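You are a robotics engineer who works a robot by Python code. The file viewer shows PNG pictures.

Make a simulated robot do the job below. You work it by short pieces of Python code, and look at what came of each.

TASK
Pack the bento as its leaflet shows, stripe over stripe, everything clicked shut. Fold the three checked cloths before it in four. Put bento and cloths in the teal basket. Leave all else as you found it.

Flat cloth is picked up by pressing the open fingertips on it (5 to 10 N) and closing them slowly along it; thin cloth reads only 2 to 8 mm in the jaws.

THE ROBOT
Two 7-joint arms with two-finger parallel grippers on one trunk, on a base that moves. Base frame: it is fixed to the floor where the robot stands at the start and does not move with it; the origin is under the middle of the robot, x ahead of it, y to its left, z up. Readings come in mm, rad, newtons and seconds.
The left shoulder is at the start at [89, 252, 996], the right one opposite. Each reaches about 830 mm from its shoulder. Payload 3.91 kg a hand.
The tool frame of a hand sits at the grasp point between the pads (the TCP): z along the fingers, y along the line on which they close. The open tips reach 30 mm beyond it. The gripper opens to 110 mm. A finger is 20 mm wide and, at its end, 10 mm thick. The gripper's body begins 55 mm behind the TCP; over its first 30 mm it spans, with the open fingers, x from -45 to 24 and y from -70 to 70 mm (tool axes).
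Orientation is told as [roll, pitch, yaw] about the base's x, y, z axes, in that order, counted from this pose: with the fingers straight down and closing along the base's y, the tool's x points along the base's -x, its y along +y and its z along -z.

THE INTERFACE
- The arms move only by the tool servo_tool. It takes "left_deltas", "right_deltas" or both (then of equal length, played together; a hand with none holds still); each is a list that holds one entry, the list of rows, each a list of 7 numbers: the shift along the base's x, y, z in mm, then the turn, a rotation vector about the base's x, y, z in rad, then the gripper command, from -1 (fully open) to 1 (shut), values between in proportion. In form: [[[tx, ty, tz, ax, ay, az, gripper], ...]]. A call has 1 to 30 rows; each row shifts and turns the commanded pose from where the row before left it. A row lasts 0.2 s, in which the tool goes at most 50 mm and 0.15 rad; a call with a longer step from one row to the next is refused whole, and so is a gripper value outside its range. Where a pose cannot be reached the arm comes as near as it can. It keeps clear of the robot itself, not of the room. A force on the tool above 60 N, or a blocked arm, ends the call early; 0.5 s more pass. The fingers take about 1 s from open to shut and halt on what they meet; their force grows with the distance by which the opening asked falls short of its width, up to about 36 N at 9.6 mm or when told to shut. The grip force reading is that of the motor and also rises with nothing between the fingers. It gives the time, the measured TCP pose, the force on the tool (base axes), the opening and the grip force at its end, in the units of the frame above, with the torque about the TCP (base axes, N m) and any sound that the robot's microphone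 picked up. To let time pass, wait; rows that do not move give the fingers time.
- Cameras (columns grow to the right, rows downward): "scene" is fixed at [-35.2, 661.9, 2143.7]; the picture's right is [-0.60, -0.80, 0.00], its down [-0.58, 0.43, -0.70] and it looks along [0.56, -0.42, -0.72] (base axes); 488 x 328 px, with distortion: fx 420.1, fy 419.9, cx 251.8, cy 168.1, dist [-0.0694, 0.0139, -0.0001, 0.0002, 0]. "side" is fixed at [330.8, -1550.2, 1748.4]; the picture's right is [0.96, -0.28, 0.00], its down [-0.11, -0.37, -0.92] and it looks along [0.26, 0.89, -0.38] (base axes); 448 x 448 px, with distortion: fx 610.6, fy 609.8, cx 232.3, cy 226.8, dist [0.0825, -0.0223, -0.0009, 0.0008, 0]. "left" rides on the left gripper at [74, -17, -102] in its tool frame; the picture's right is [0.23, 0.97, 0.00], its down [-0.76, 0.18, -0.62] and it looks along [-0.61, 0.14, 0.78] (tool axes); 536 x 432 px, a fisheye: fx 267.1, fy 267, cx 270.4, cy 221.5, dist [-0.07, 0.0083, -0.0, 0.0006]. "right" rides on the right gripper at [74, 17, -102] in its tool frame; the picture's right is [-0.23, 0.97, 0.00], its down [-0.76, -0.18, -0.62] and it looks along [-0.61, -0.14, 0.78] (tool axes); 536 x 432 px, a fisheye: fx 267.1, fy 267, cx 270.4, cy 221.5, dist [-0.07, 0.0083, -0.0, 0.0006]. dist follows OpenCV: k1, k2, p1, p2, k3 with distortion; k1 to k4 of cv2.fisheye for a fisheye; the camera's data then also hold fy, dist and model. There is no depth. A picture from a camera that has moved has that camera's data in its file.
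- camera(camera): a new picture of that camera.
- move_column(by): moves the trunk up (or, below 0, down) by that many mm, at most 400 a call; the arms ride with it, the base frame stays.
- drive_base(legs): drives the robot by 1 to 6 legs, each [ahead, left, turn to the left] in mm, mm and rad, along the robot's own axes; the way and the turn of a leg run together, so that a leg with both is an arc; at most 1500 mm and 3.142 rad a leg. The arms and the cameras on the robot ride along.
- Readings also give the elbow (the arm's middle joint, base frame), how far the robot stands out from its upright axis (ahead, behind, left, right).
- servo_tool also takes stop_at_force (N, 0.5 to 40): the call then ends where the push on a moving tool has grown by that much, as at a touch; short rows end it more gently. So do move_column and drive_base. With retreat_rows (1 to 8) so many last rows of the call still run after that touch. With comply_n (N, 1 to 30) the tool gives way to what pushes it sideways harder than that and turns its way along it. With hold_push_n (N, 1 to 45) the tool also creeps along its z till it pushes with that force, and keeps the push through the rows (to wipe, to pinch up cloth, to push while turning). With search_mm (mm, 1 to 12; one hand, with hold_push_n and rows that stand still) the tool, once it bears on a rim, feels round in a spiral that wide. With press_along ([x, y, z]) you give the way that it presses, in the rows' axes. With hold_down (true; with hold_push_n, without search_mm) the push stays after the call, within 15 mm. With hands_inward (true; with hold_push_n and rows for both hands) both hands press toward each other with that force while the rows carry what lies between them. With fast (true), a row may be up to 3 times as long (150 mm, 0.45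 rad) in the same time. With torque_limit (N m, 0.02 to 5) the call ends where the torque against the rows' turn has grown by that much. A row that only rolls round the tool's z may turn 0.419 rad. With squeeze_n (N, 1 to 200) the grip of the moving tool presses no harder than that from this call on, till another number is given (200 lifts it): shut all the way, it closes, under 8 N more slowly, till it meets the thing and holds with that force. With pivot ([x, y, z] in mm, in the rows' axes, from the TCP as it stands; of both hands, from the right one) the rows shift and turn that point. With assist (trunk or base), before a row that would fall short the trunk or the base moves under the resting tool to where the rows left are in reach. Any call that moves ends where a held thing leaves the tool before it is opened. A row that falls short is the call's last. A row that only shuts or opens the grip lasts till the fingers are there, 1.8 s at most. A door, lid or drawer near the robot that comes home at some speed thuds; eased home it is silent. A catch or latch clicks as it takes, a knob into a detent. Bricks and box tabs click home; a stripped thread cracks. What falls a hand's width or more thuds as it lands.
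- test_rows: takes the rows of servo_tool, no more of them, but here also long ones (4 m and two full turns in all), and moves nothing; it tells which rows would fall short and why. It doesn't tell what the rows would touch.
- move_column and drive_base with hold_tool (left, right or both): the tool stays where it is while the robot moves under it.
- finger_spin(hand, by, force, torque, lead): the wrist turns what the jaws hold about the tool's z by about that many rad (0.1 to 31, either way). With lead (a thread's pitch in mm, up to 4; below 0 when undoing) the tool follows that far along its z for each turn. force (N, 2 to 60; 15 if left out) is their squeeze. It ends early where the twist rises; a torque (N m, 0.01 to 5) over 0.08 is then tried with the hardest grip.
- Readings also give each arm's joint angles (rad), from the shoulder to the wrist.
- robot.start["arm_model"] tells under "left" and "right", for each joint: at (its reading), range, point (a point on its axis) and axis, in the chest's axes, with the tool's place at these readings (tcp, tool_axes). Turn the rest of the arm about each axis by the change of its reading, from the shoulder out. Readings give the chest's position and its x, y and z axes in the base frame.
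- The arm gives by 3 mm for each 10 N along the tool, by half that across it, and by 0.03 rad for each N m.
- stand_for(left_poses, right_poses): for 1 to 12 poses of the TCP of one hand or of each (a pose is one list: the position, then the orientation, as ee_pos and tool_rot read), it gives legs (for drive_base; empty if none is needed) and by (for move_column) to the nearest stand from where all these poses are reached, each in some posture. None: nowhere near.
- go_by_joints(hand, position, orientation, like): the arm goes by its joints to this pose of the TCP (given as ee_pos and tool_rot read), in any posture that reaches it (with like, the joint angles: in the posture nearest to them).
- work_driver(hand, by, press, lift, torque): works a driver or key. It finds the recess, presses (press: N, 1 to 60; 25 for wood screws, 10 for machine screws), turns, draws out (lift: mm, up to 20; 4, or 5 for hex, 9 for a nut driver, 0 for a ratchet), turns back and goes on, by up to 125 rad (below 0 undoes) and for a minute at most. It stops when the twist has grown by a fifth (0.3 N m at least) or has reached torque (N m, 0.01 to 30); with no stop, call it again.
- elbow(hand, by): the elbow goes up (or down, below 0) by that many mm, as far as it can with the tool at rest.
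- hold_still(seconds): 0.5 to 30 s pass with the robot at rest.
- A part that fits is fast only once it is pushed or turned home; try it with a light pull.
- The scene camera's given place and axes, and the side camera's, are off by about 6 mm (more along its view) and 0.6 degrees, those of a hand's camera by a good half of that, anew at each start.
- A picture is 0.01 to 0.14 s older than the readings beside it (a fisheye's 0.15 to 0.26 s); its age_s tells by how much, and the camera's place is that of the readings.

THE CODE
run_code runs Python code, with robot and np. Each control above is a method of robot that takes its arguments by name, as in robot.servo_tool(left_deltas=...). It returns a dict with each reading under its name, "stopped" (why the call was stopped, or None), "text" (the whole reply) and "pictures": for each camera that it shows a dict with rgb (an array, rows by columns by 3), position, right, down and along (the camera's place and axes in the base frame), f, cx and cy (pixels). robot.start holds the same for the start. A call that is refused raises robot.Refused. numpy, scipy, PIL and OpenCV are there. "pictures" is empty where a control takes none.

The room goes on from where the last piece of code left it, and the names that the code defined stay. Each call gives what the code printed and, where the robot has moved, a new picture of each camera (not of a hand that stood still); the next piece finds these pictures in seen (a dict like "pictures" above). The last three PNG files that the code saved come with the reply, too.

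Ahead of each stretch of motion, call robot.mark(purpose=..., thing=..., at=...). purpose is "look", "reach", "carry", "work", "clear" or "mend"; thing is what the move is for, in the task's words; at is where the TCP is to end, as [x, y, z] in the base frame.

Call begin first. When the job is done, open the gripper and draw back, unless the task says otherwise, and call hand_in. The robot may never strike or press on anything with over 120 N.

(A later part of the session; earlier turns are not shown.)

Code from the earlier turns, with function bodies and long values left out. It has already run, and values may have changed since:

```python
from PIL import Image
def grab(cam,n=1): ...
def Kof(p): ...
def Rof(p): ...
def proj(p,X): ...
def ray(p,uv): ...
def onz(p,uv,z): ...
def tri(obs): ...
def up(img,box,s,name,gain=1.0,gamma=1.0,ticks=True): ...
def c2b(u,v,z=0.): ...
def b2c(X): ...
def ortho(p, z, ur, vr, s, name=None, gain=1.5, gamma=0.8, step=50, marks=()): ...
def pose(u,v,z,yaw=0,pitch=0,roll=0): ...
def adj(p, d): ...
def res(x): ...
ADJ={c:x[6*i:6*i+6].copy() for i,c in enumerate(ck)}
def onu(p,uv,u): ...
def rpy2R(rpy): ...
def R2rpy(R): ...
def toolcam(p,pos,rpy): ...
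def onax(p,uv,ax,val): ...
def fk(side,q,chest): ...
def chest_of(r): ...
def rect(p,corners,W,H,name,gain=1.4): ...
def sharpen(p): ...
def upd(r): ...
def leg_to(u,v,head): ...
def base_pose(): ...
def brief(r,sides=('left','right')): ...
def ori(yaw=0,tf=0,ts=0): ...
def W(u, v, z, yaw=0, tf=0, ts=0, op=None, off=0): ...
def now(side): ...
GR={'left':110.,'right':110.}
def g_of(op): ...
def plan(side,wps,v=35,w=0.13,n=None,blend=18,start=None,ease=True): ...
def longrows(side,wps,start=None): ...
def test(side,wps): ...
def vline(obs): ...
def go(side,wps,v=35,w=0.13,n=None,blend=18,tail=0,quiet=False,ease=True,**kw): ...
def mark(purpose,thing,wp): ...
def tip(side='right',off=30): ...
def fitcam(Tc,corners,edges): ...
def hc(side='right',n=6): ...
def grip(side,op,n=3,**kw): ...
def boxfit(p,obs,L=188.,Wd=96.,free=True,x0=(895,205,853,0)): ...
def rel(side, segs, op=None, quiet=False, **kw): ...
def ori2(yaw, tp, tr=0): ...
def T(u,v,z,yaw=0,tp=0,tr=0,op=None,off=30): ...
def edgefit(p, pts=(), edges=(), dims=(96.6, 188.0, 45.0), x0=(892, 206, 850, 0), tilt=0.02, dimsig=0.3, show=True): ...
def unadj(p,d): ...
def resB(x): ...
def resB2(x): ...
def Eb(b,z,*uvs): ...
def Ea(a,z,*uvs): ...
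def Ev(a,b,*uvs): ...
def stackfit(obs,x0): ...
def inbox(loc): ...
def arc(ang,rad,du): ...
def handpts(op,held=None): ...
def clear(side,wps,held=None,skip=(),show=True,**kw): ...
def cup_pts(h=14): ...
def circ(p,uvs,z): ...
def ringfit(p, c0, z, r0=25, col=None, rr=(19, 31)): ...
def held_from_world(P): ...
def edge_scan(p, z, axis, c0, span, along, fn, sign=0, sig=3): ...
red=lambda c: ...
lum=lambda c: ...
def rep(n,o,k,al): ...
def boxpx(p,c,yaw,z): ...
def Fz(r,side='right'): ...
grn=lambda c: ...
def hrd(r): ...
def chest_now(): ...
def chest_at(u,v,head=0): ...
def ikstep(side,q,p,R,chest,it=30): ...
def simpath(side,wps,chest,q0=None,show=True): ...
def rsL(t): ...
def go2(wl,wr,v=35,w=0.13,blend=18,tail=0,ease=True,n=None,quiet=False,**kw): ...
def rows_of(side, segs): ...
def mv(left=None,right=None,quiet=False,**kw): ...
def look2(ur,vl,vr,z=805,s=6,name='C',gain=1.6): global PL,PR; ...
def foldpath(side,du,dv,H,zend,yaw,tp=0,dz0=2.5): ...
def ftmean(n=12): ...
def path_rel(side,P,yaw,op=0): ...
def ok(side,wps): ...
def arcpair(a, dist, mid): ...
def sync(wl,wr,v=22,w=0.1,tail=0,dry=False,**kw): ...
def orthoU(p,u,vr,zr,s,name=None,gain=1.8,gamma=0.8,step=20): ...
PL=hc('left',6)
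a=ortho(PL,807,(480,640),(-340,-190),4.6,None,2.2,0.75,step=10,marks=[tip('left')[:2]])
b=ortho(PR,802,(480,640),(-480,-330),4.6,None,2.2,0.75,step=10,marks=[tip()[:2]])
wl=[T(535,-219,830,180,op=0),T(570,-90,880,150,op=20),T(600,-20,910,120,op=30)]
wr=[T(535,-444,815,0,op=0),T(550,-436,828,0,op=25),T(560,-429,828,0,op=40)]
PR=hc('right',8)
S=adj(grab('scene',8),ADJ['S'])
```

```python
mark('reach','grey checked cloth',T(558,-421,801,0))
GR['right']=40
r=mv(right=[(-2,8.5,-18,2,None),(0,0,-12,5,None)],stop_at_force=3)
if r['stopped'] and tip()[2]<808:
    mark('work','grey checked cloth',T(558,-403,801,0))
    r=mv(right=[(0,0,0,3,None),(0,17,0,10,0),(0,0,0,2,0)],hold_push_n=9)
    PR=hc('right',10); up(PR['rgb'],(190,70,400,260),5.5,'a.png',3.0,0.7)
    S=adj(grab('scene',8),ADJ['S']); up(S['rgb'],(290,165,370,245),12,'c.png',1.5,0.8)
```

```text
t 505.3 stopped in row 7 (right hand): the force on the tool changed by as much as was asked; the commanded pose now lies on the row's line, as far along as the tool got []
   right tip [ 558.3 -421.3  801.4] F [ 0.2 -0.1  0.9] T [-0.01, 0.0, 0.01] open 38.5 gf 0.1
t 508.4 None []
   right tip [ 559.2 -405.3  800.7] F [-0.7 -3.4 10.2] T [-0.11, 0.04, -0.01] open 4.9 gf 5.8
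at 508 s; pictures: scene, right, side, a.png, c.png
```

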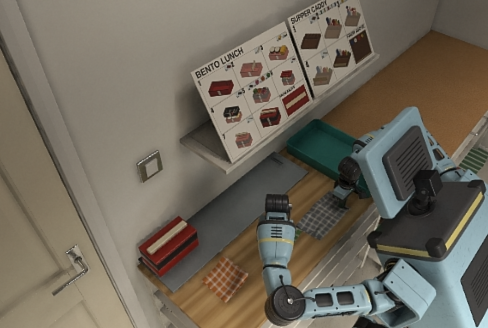

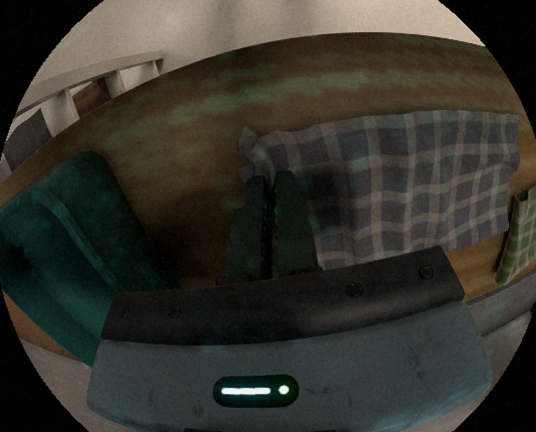

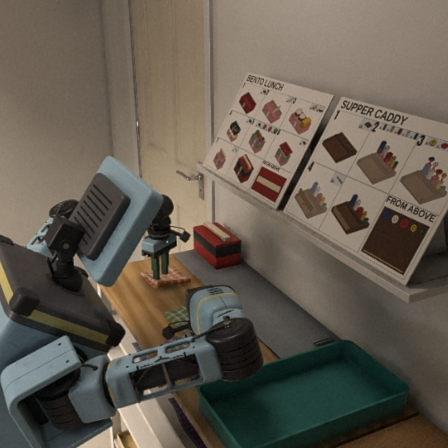

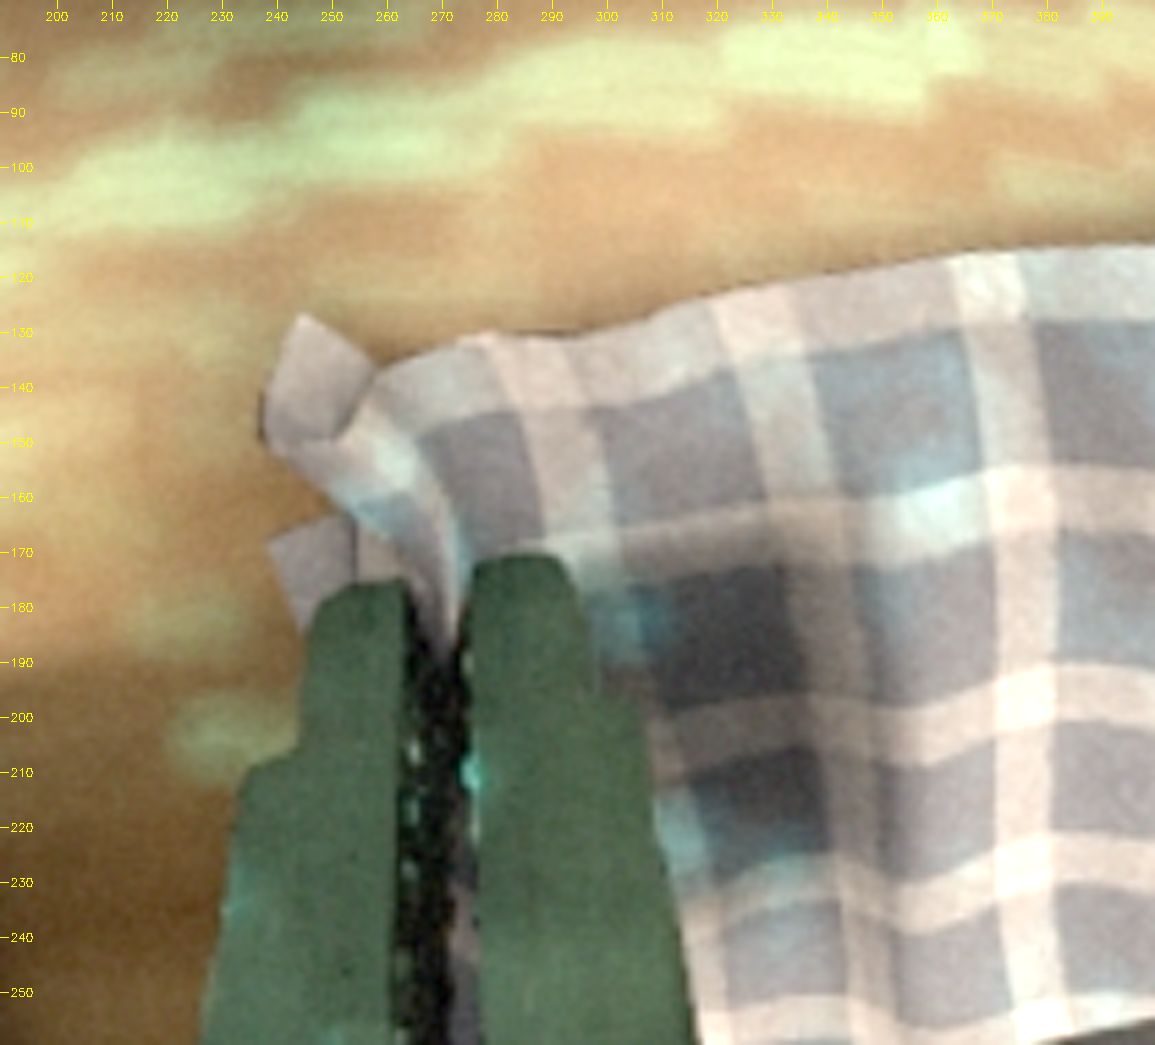

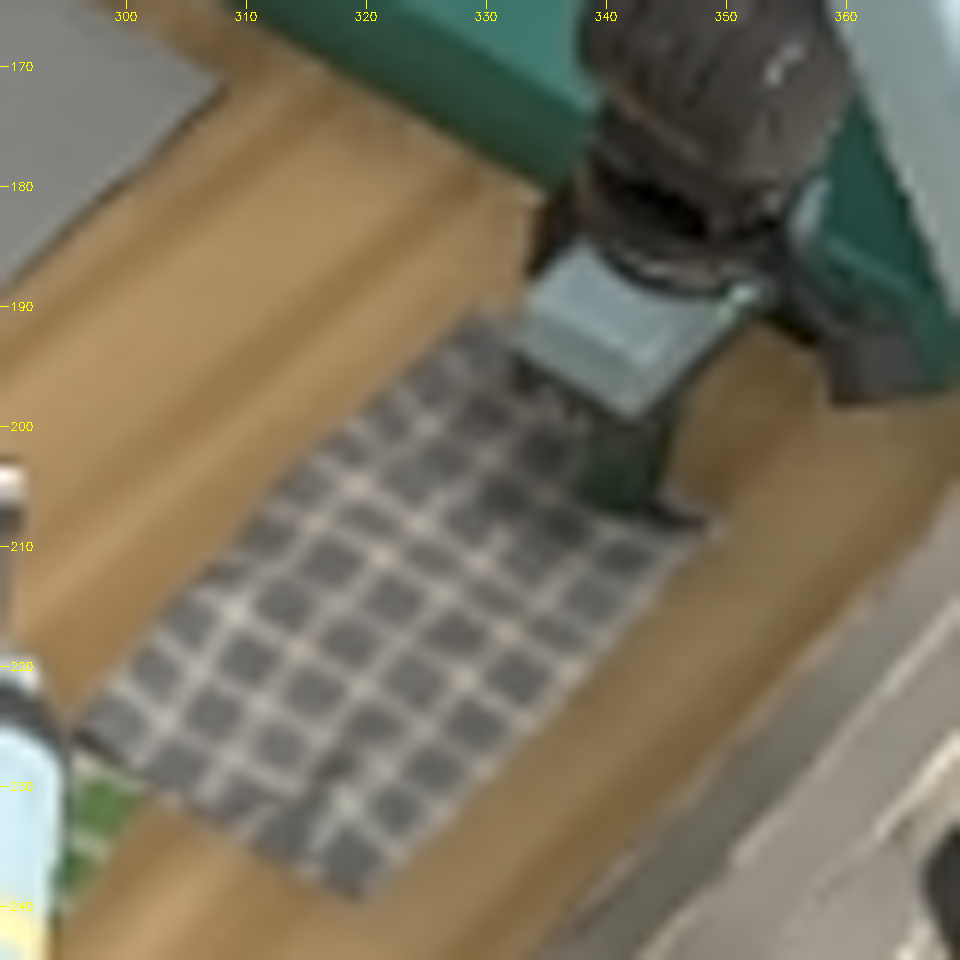

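```python
r=mv(right=[(0,0,0,3,0)])
t=tip()
mark('work','grey checked cloth',T(560,-235,810,0))
r=go('right',[T(t[0],t[1],t[2]+14,0,op=0),T(t[0],t[1]+8,t[2]+50,0,op=0)],v=15,blend=8,tail=3)
PR=hc('right',10); up(PR['rgb'],(170,40,440,280),4.3,'a.png',2.6,0.7)
D=adj(grab('side',10),ADJ['D']); up(D['rgb'],(160,320,240,400),12,'b.png',2.2,0.75)
S=adj(grab('scene',8),ADJ['S']); up(S['rgb'],(290,165,370,245),12,'c.png',1.5,0.8)
```

```text
t 509.1 None []
   right tip [ 559.1 -405.2  800.7] F [-0.4 -3.2  9.5] T [-0.14, 0.04, 0.0] open 4.9 gf 5.5
t 510.8 stopped: None
  right uvz [ 559.1 -396.3  876.8] rpy_c [ 0.3  0.1 -0.1] F_uvz [ 0.   0.2 -0.1] T [-0.02, 0.01, -0.01] open 2.1 gf 36.0 q [2.56, 0.45, -1.76, 1.94, 1.86, -1.43, 1.44] elb [ 489.8 -695.8 1100. ]
  | right joints allow a turn about the tool's z of: [1.745, -4.363] | stops so far: 1
at 511 s; pictures: scene, right, side, a.png, b.png, c.png
```

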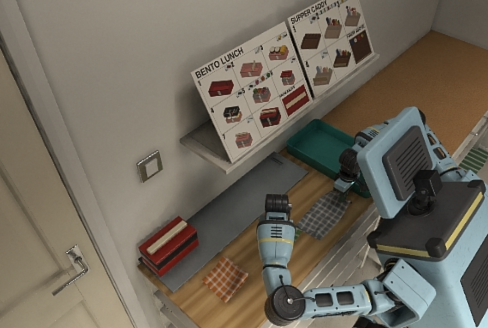

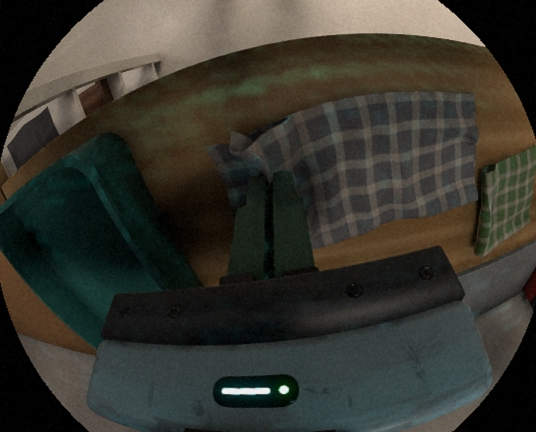

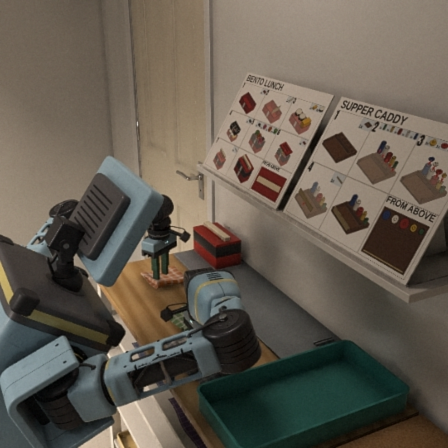

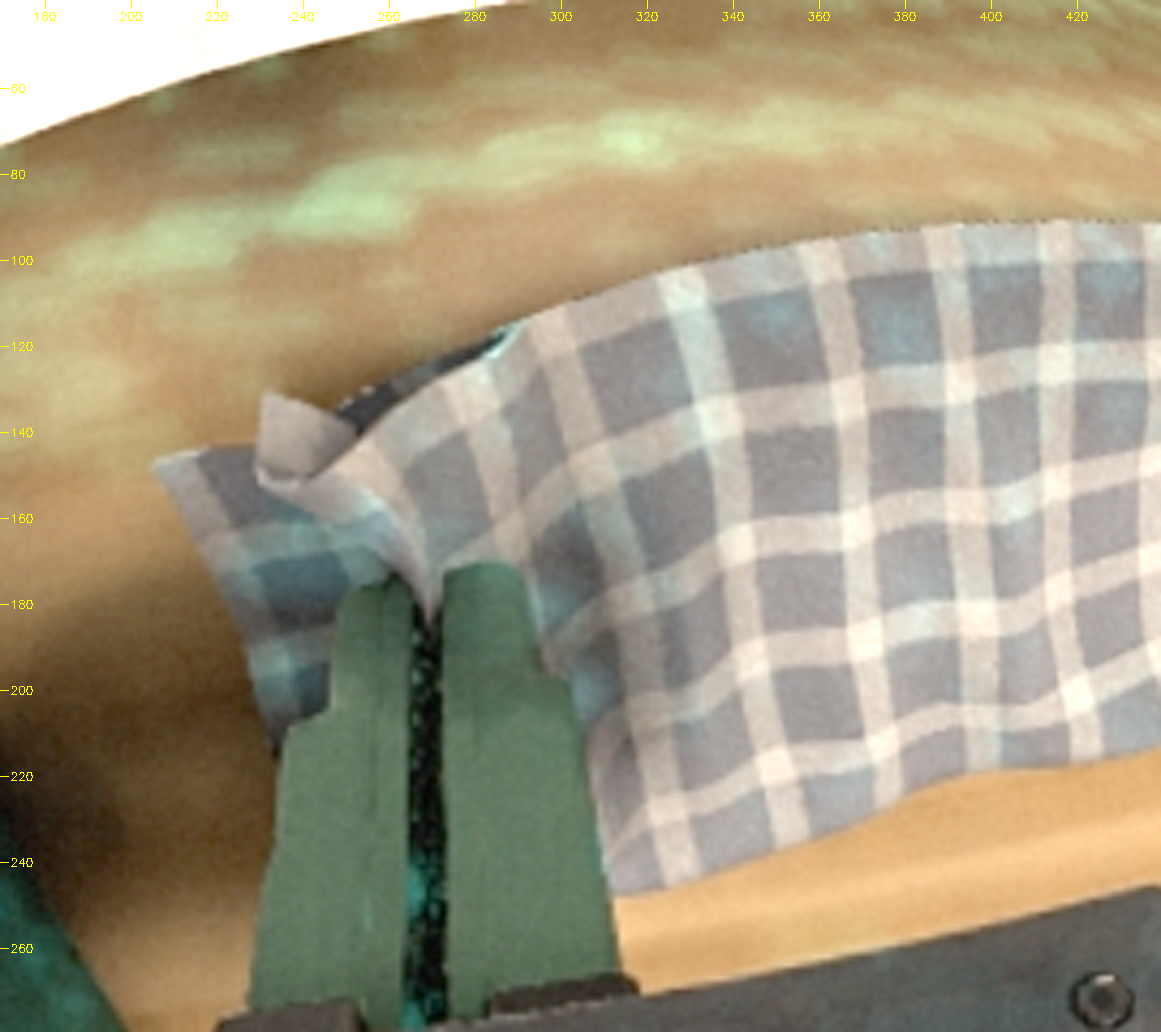

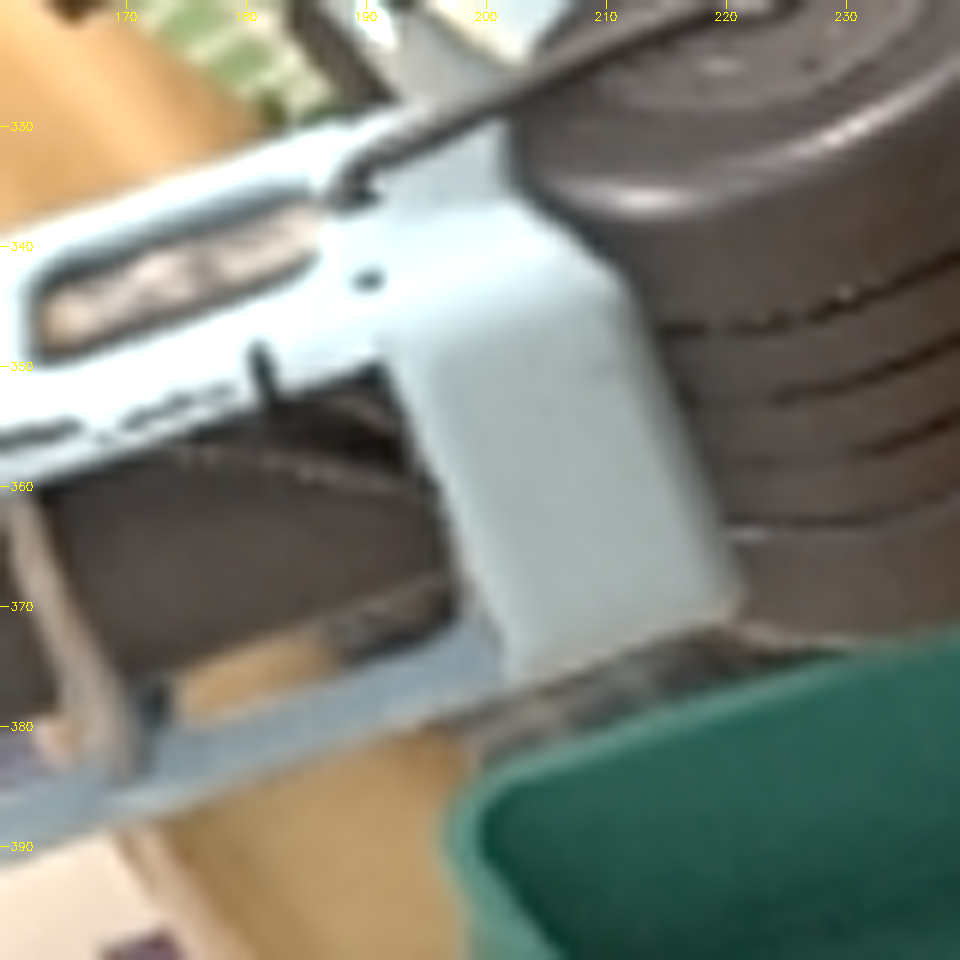

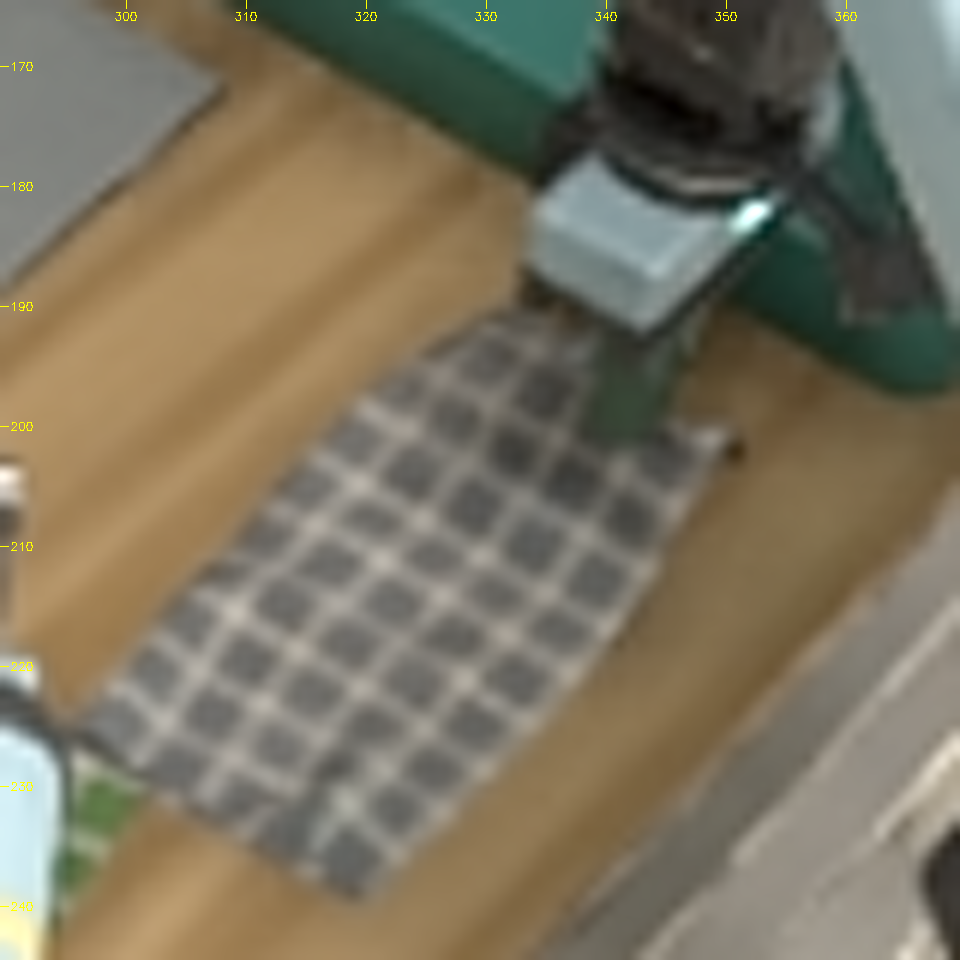

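```python
wr=[T(560,-366,880,0,op=0),T(562,-326,891,0,op=0),T(563,-286,879,0,op=0),T(564,-254,848,0,op=0),T(564,-238,818,0,op=0)]
if ok('right',wr):
    mark('work','grey checked cloth',wr[-1])
    r=go('right',wr,v=22,blend=12,tail=3)
    PR=hc('right',10); ortho(PR,808,(490,680),(-460,-170),4.5,'a.png',2.2,0.75,step=10,marks=[tip()[:2]])
    D=adj(grab('side',10),ADJ['D']); up(D['rgb'],(150,310,240,400),11,'b.png',2.2,0.75)
    S=adj(grab('scene',8),ADJ['S']); up(S['rgb'],(280,175,360,255),12,'c.png',1.5,0.8)
```

```text
t 513.7 stopped: None
  right uvz [ 564.2 -238.7  848.3] rpy_c [ 0.4  0.  -0.2] F_uvz [ 0.1 -0.   0. ] T [0.0, 0.02, 0.0] open 2.1 gf 35.5 q [2.48, -0.02, -1.76, 1.55, 1.87, -1.38, 1.51] elb [ 515.7 -540.9 1084.9]
  | right joints allow a turn about the tool's z of: [1.571, -4.538] | stops so far: 1
at 514 s; pictures: scene, right, side, a.png, b.png, c.png
```

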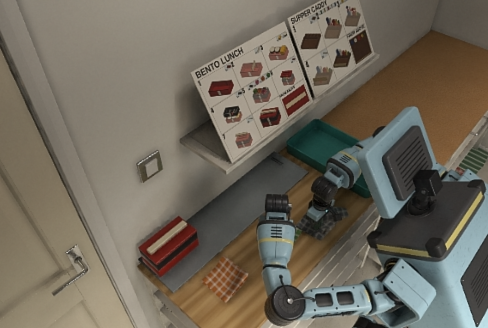

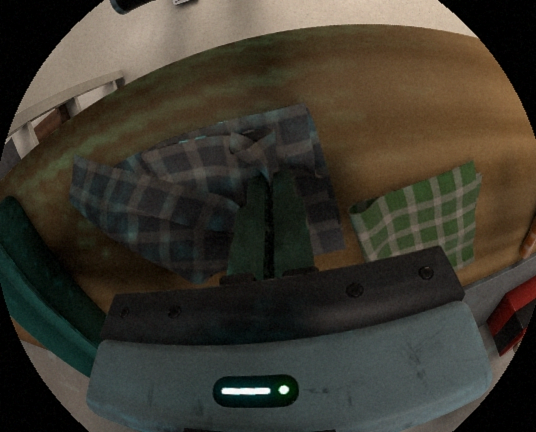

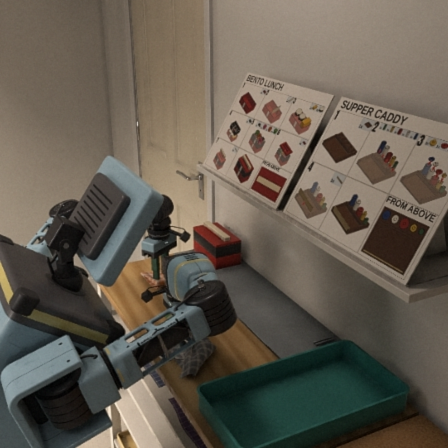

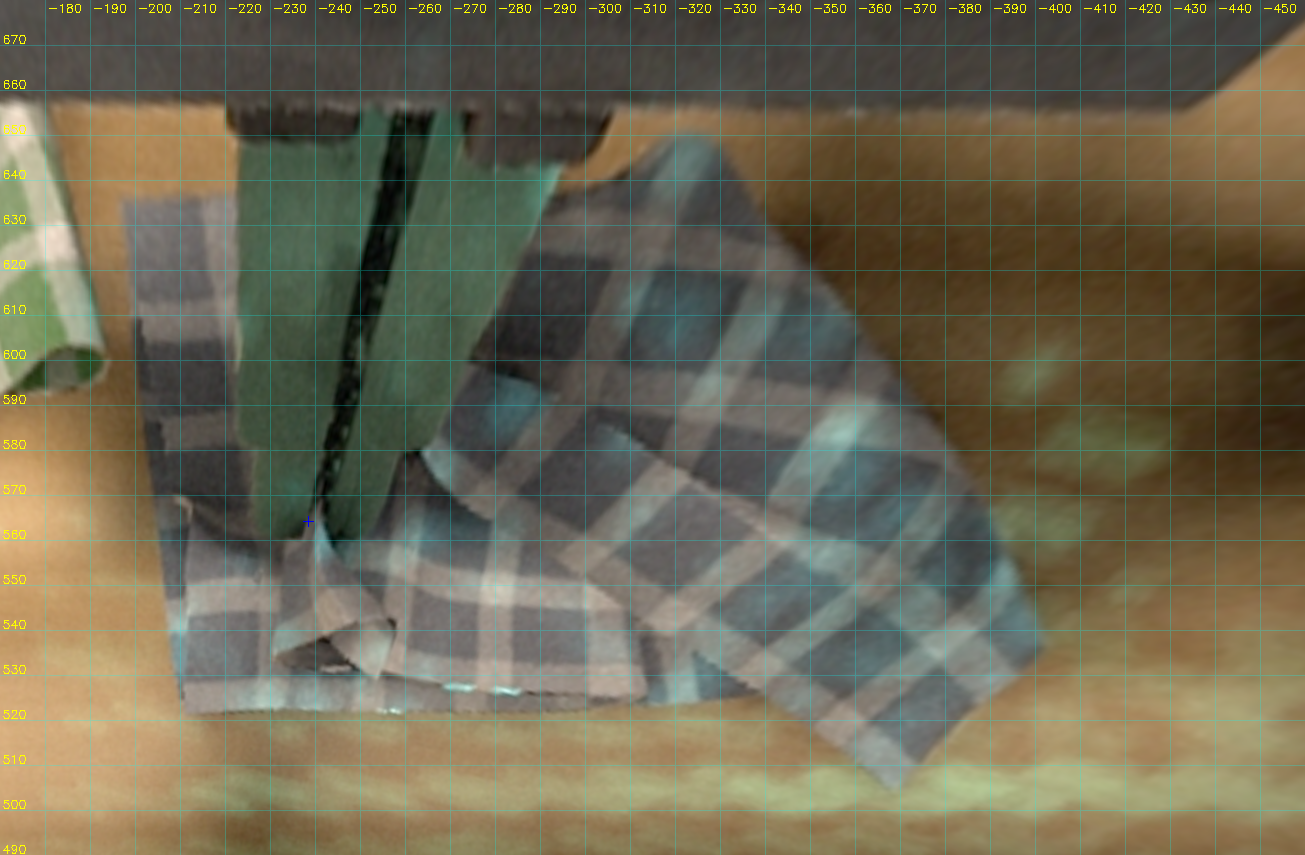

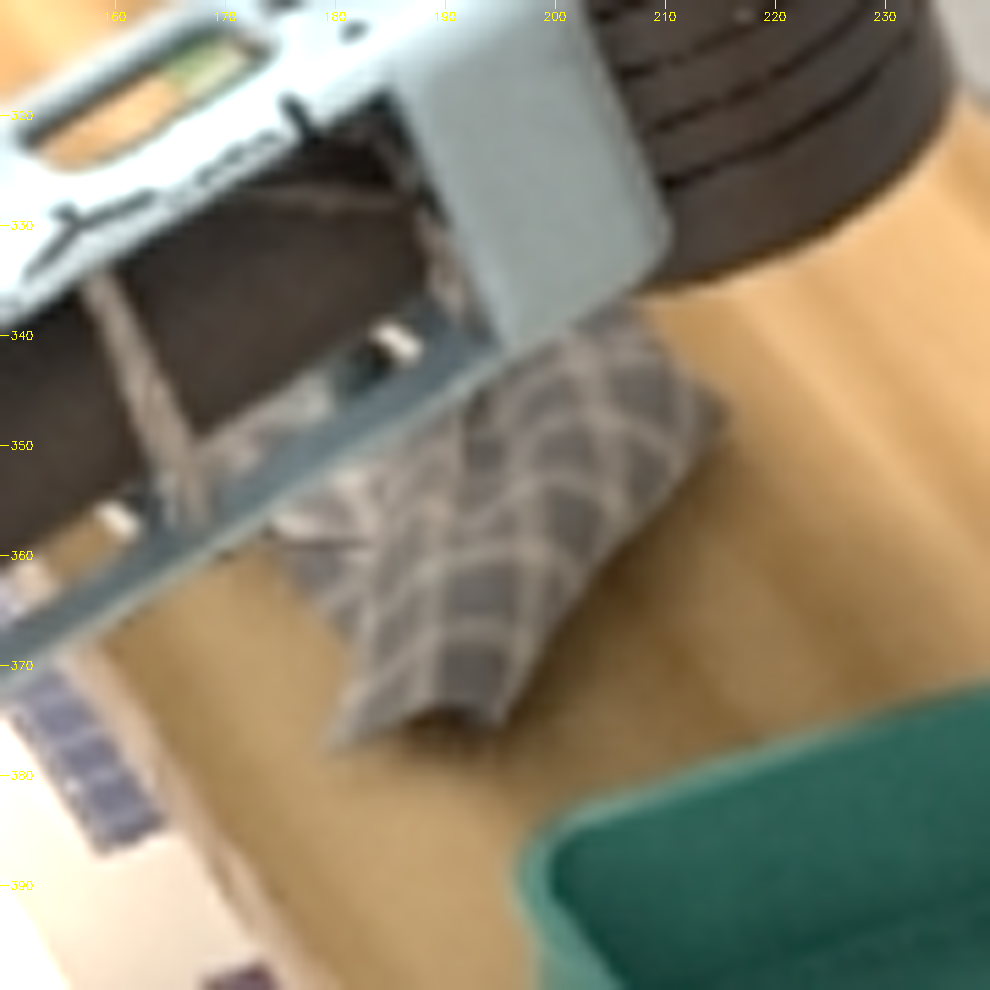

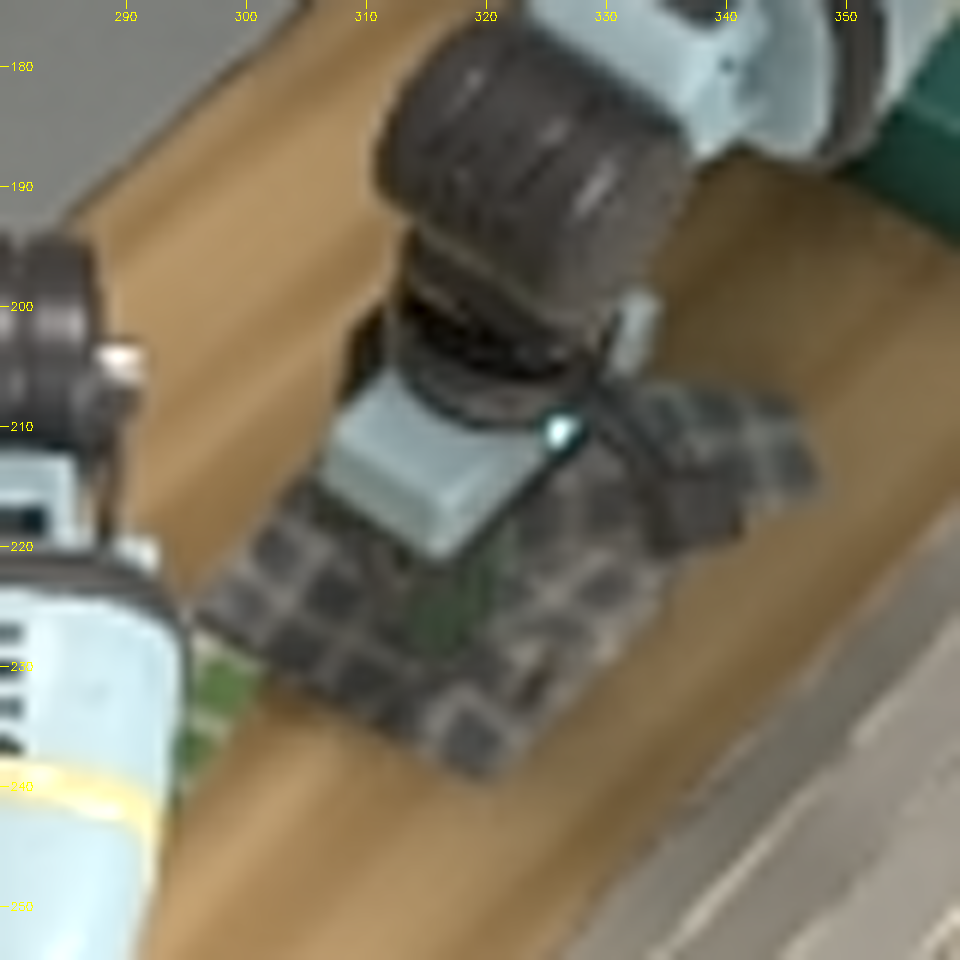

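```python
mark('clear','grey checked cloth',T(555,-260,850,0))
GR['right']=3
r=mv(right=[(0,1,-3,1,8),(0,4,0,3,26),(0,4,14,1,30),(-6,-20,22,2,34),(0,0,0,3,34)])
PR=hc('right',10); ortho(PR,808,(490,680),(-460,-170),4.5,'a.png',2.2,0.75,step=10,marks=[tip()[:2]])
up(PR['rgb'],(100,50,420,300),3.8,'b.png',2.6,0.7)
S=adj(grab('scene',8),ADJ['S']); up(S['rgb'],(280,175,360,255),12,'c.png',1.5,0.8)
```

```text
t 515.8 None []
   right tip [ 557.9 -249.4  851.2] F [0.1 0.2 0.1] T [-0.01, 0.02, -0.01] open 34.6 gf 0.1
at 516 s; pictures: scene, right, side, a.png, b.png, c.png
```

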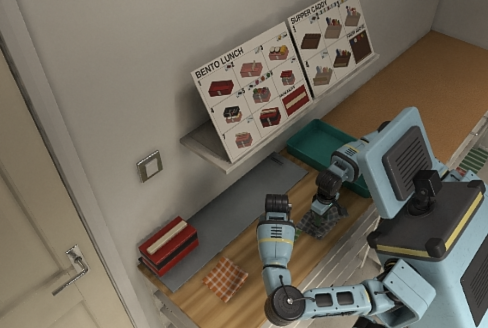

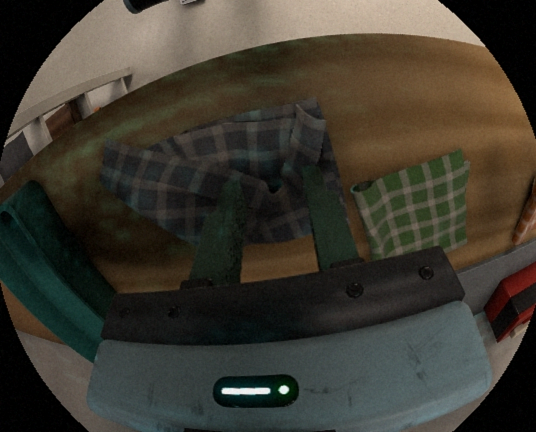

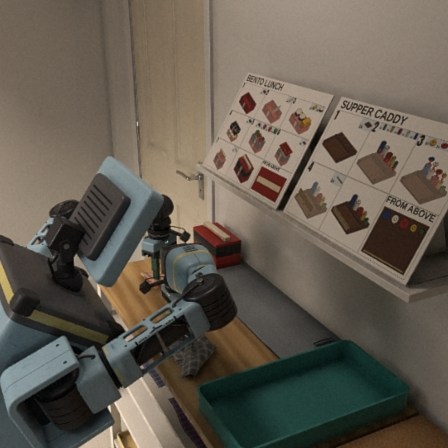

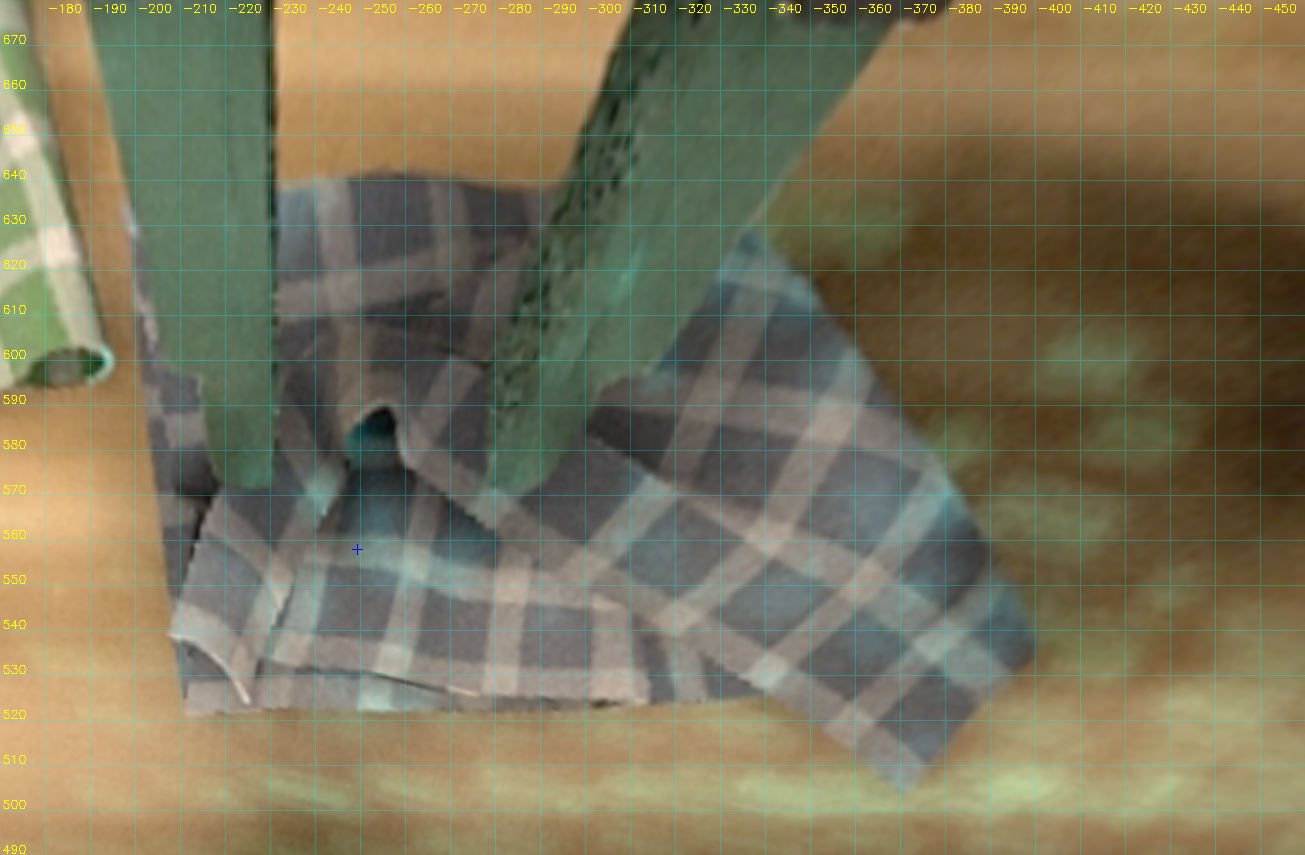

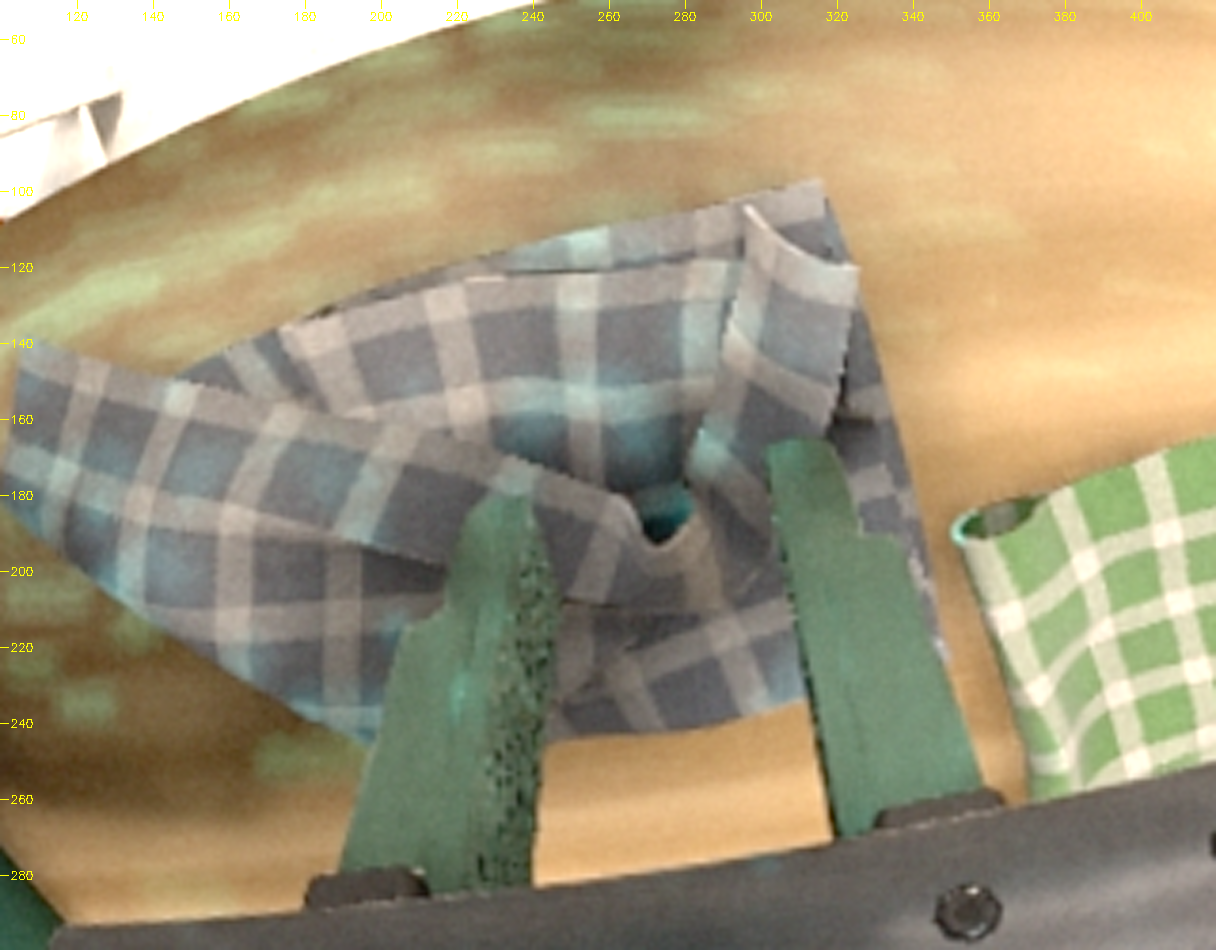

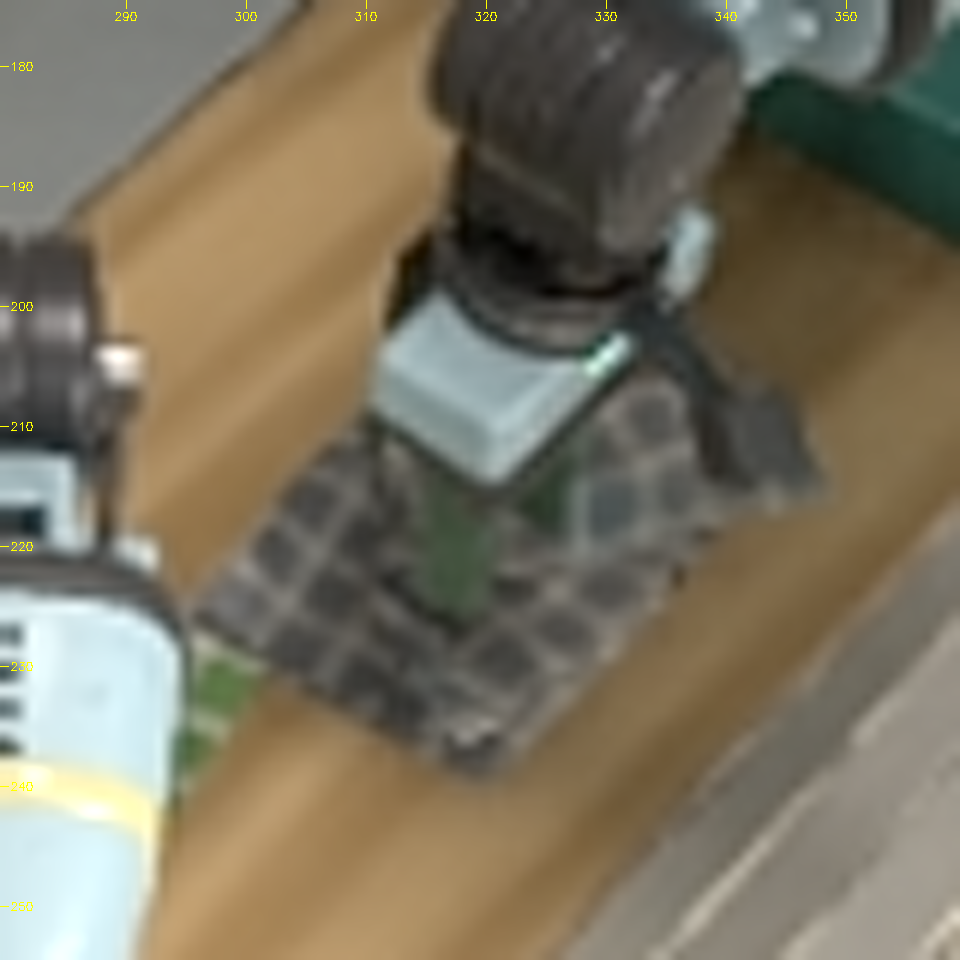

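```python
wr=[T(574,-283,842,-38,op=40)]
fin=[T(585,-268,840,-48,op=0),T(615,-232,838,-66,op=0),T(636,-216,816,-78,op=0)]
if ok('right',wr+fin):
    mark('mend','grey checked cloth',T(574,-283,803,-38))
    r=go('right',wr,v=22,w=0.13,tail=3)
    PR2=hc('right',10); ortho(PR2,815,(490,680),(-430,-170),5,'a.png',2.2,0.75,step=10,marks=[tip()[:2]])
    up(PR2['rgb'],(120,50,420,290),4,'b.png',2.6,0.7)
    S=adj(grab('scene',8),ADJ['S']); up(S['rgb'],(280,175,360,255),12,'c.png',1.5,0.8)
```

```text
t 517.9 stopped: None
  right uvz [ 573.5 -282.6  871.4] rpy_c [  0.3   0.  -37.9] F_uvz [-0.6 -0.3  2.5] T [0.03, -0.1, -0.02] open 40.6 gf 0.1 q [2.59, 0.1, -1.82, 1.64, 1.95, -1.35, 2.1] elb [ 506.7 -579.9 1117.2]
  | right joints allow a turn about the tool's z of: [1.047, -5.061] | stops so far: 1
at 518 s; pictures: scene, right, side, a.png, b.png, c.png
```

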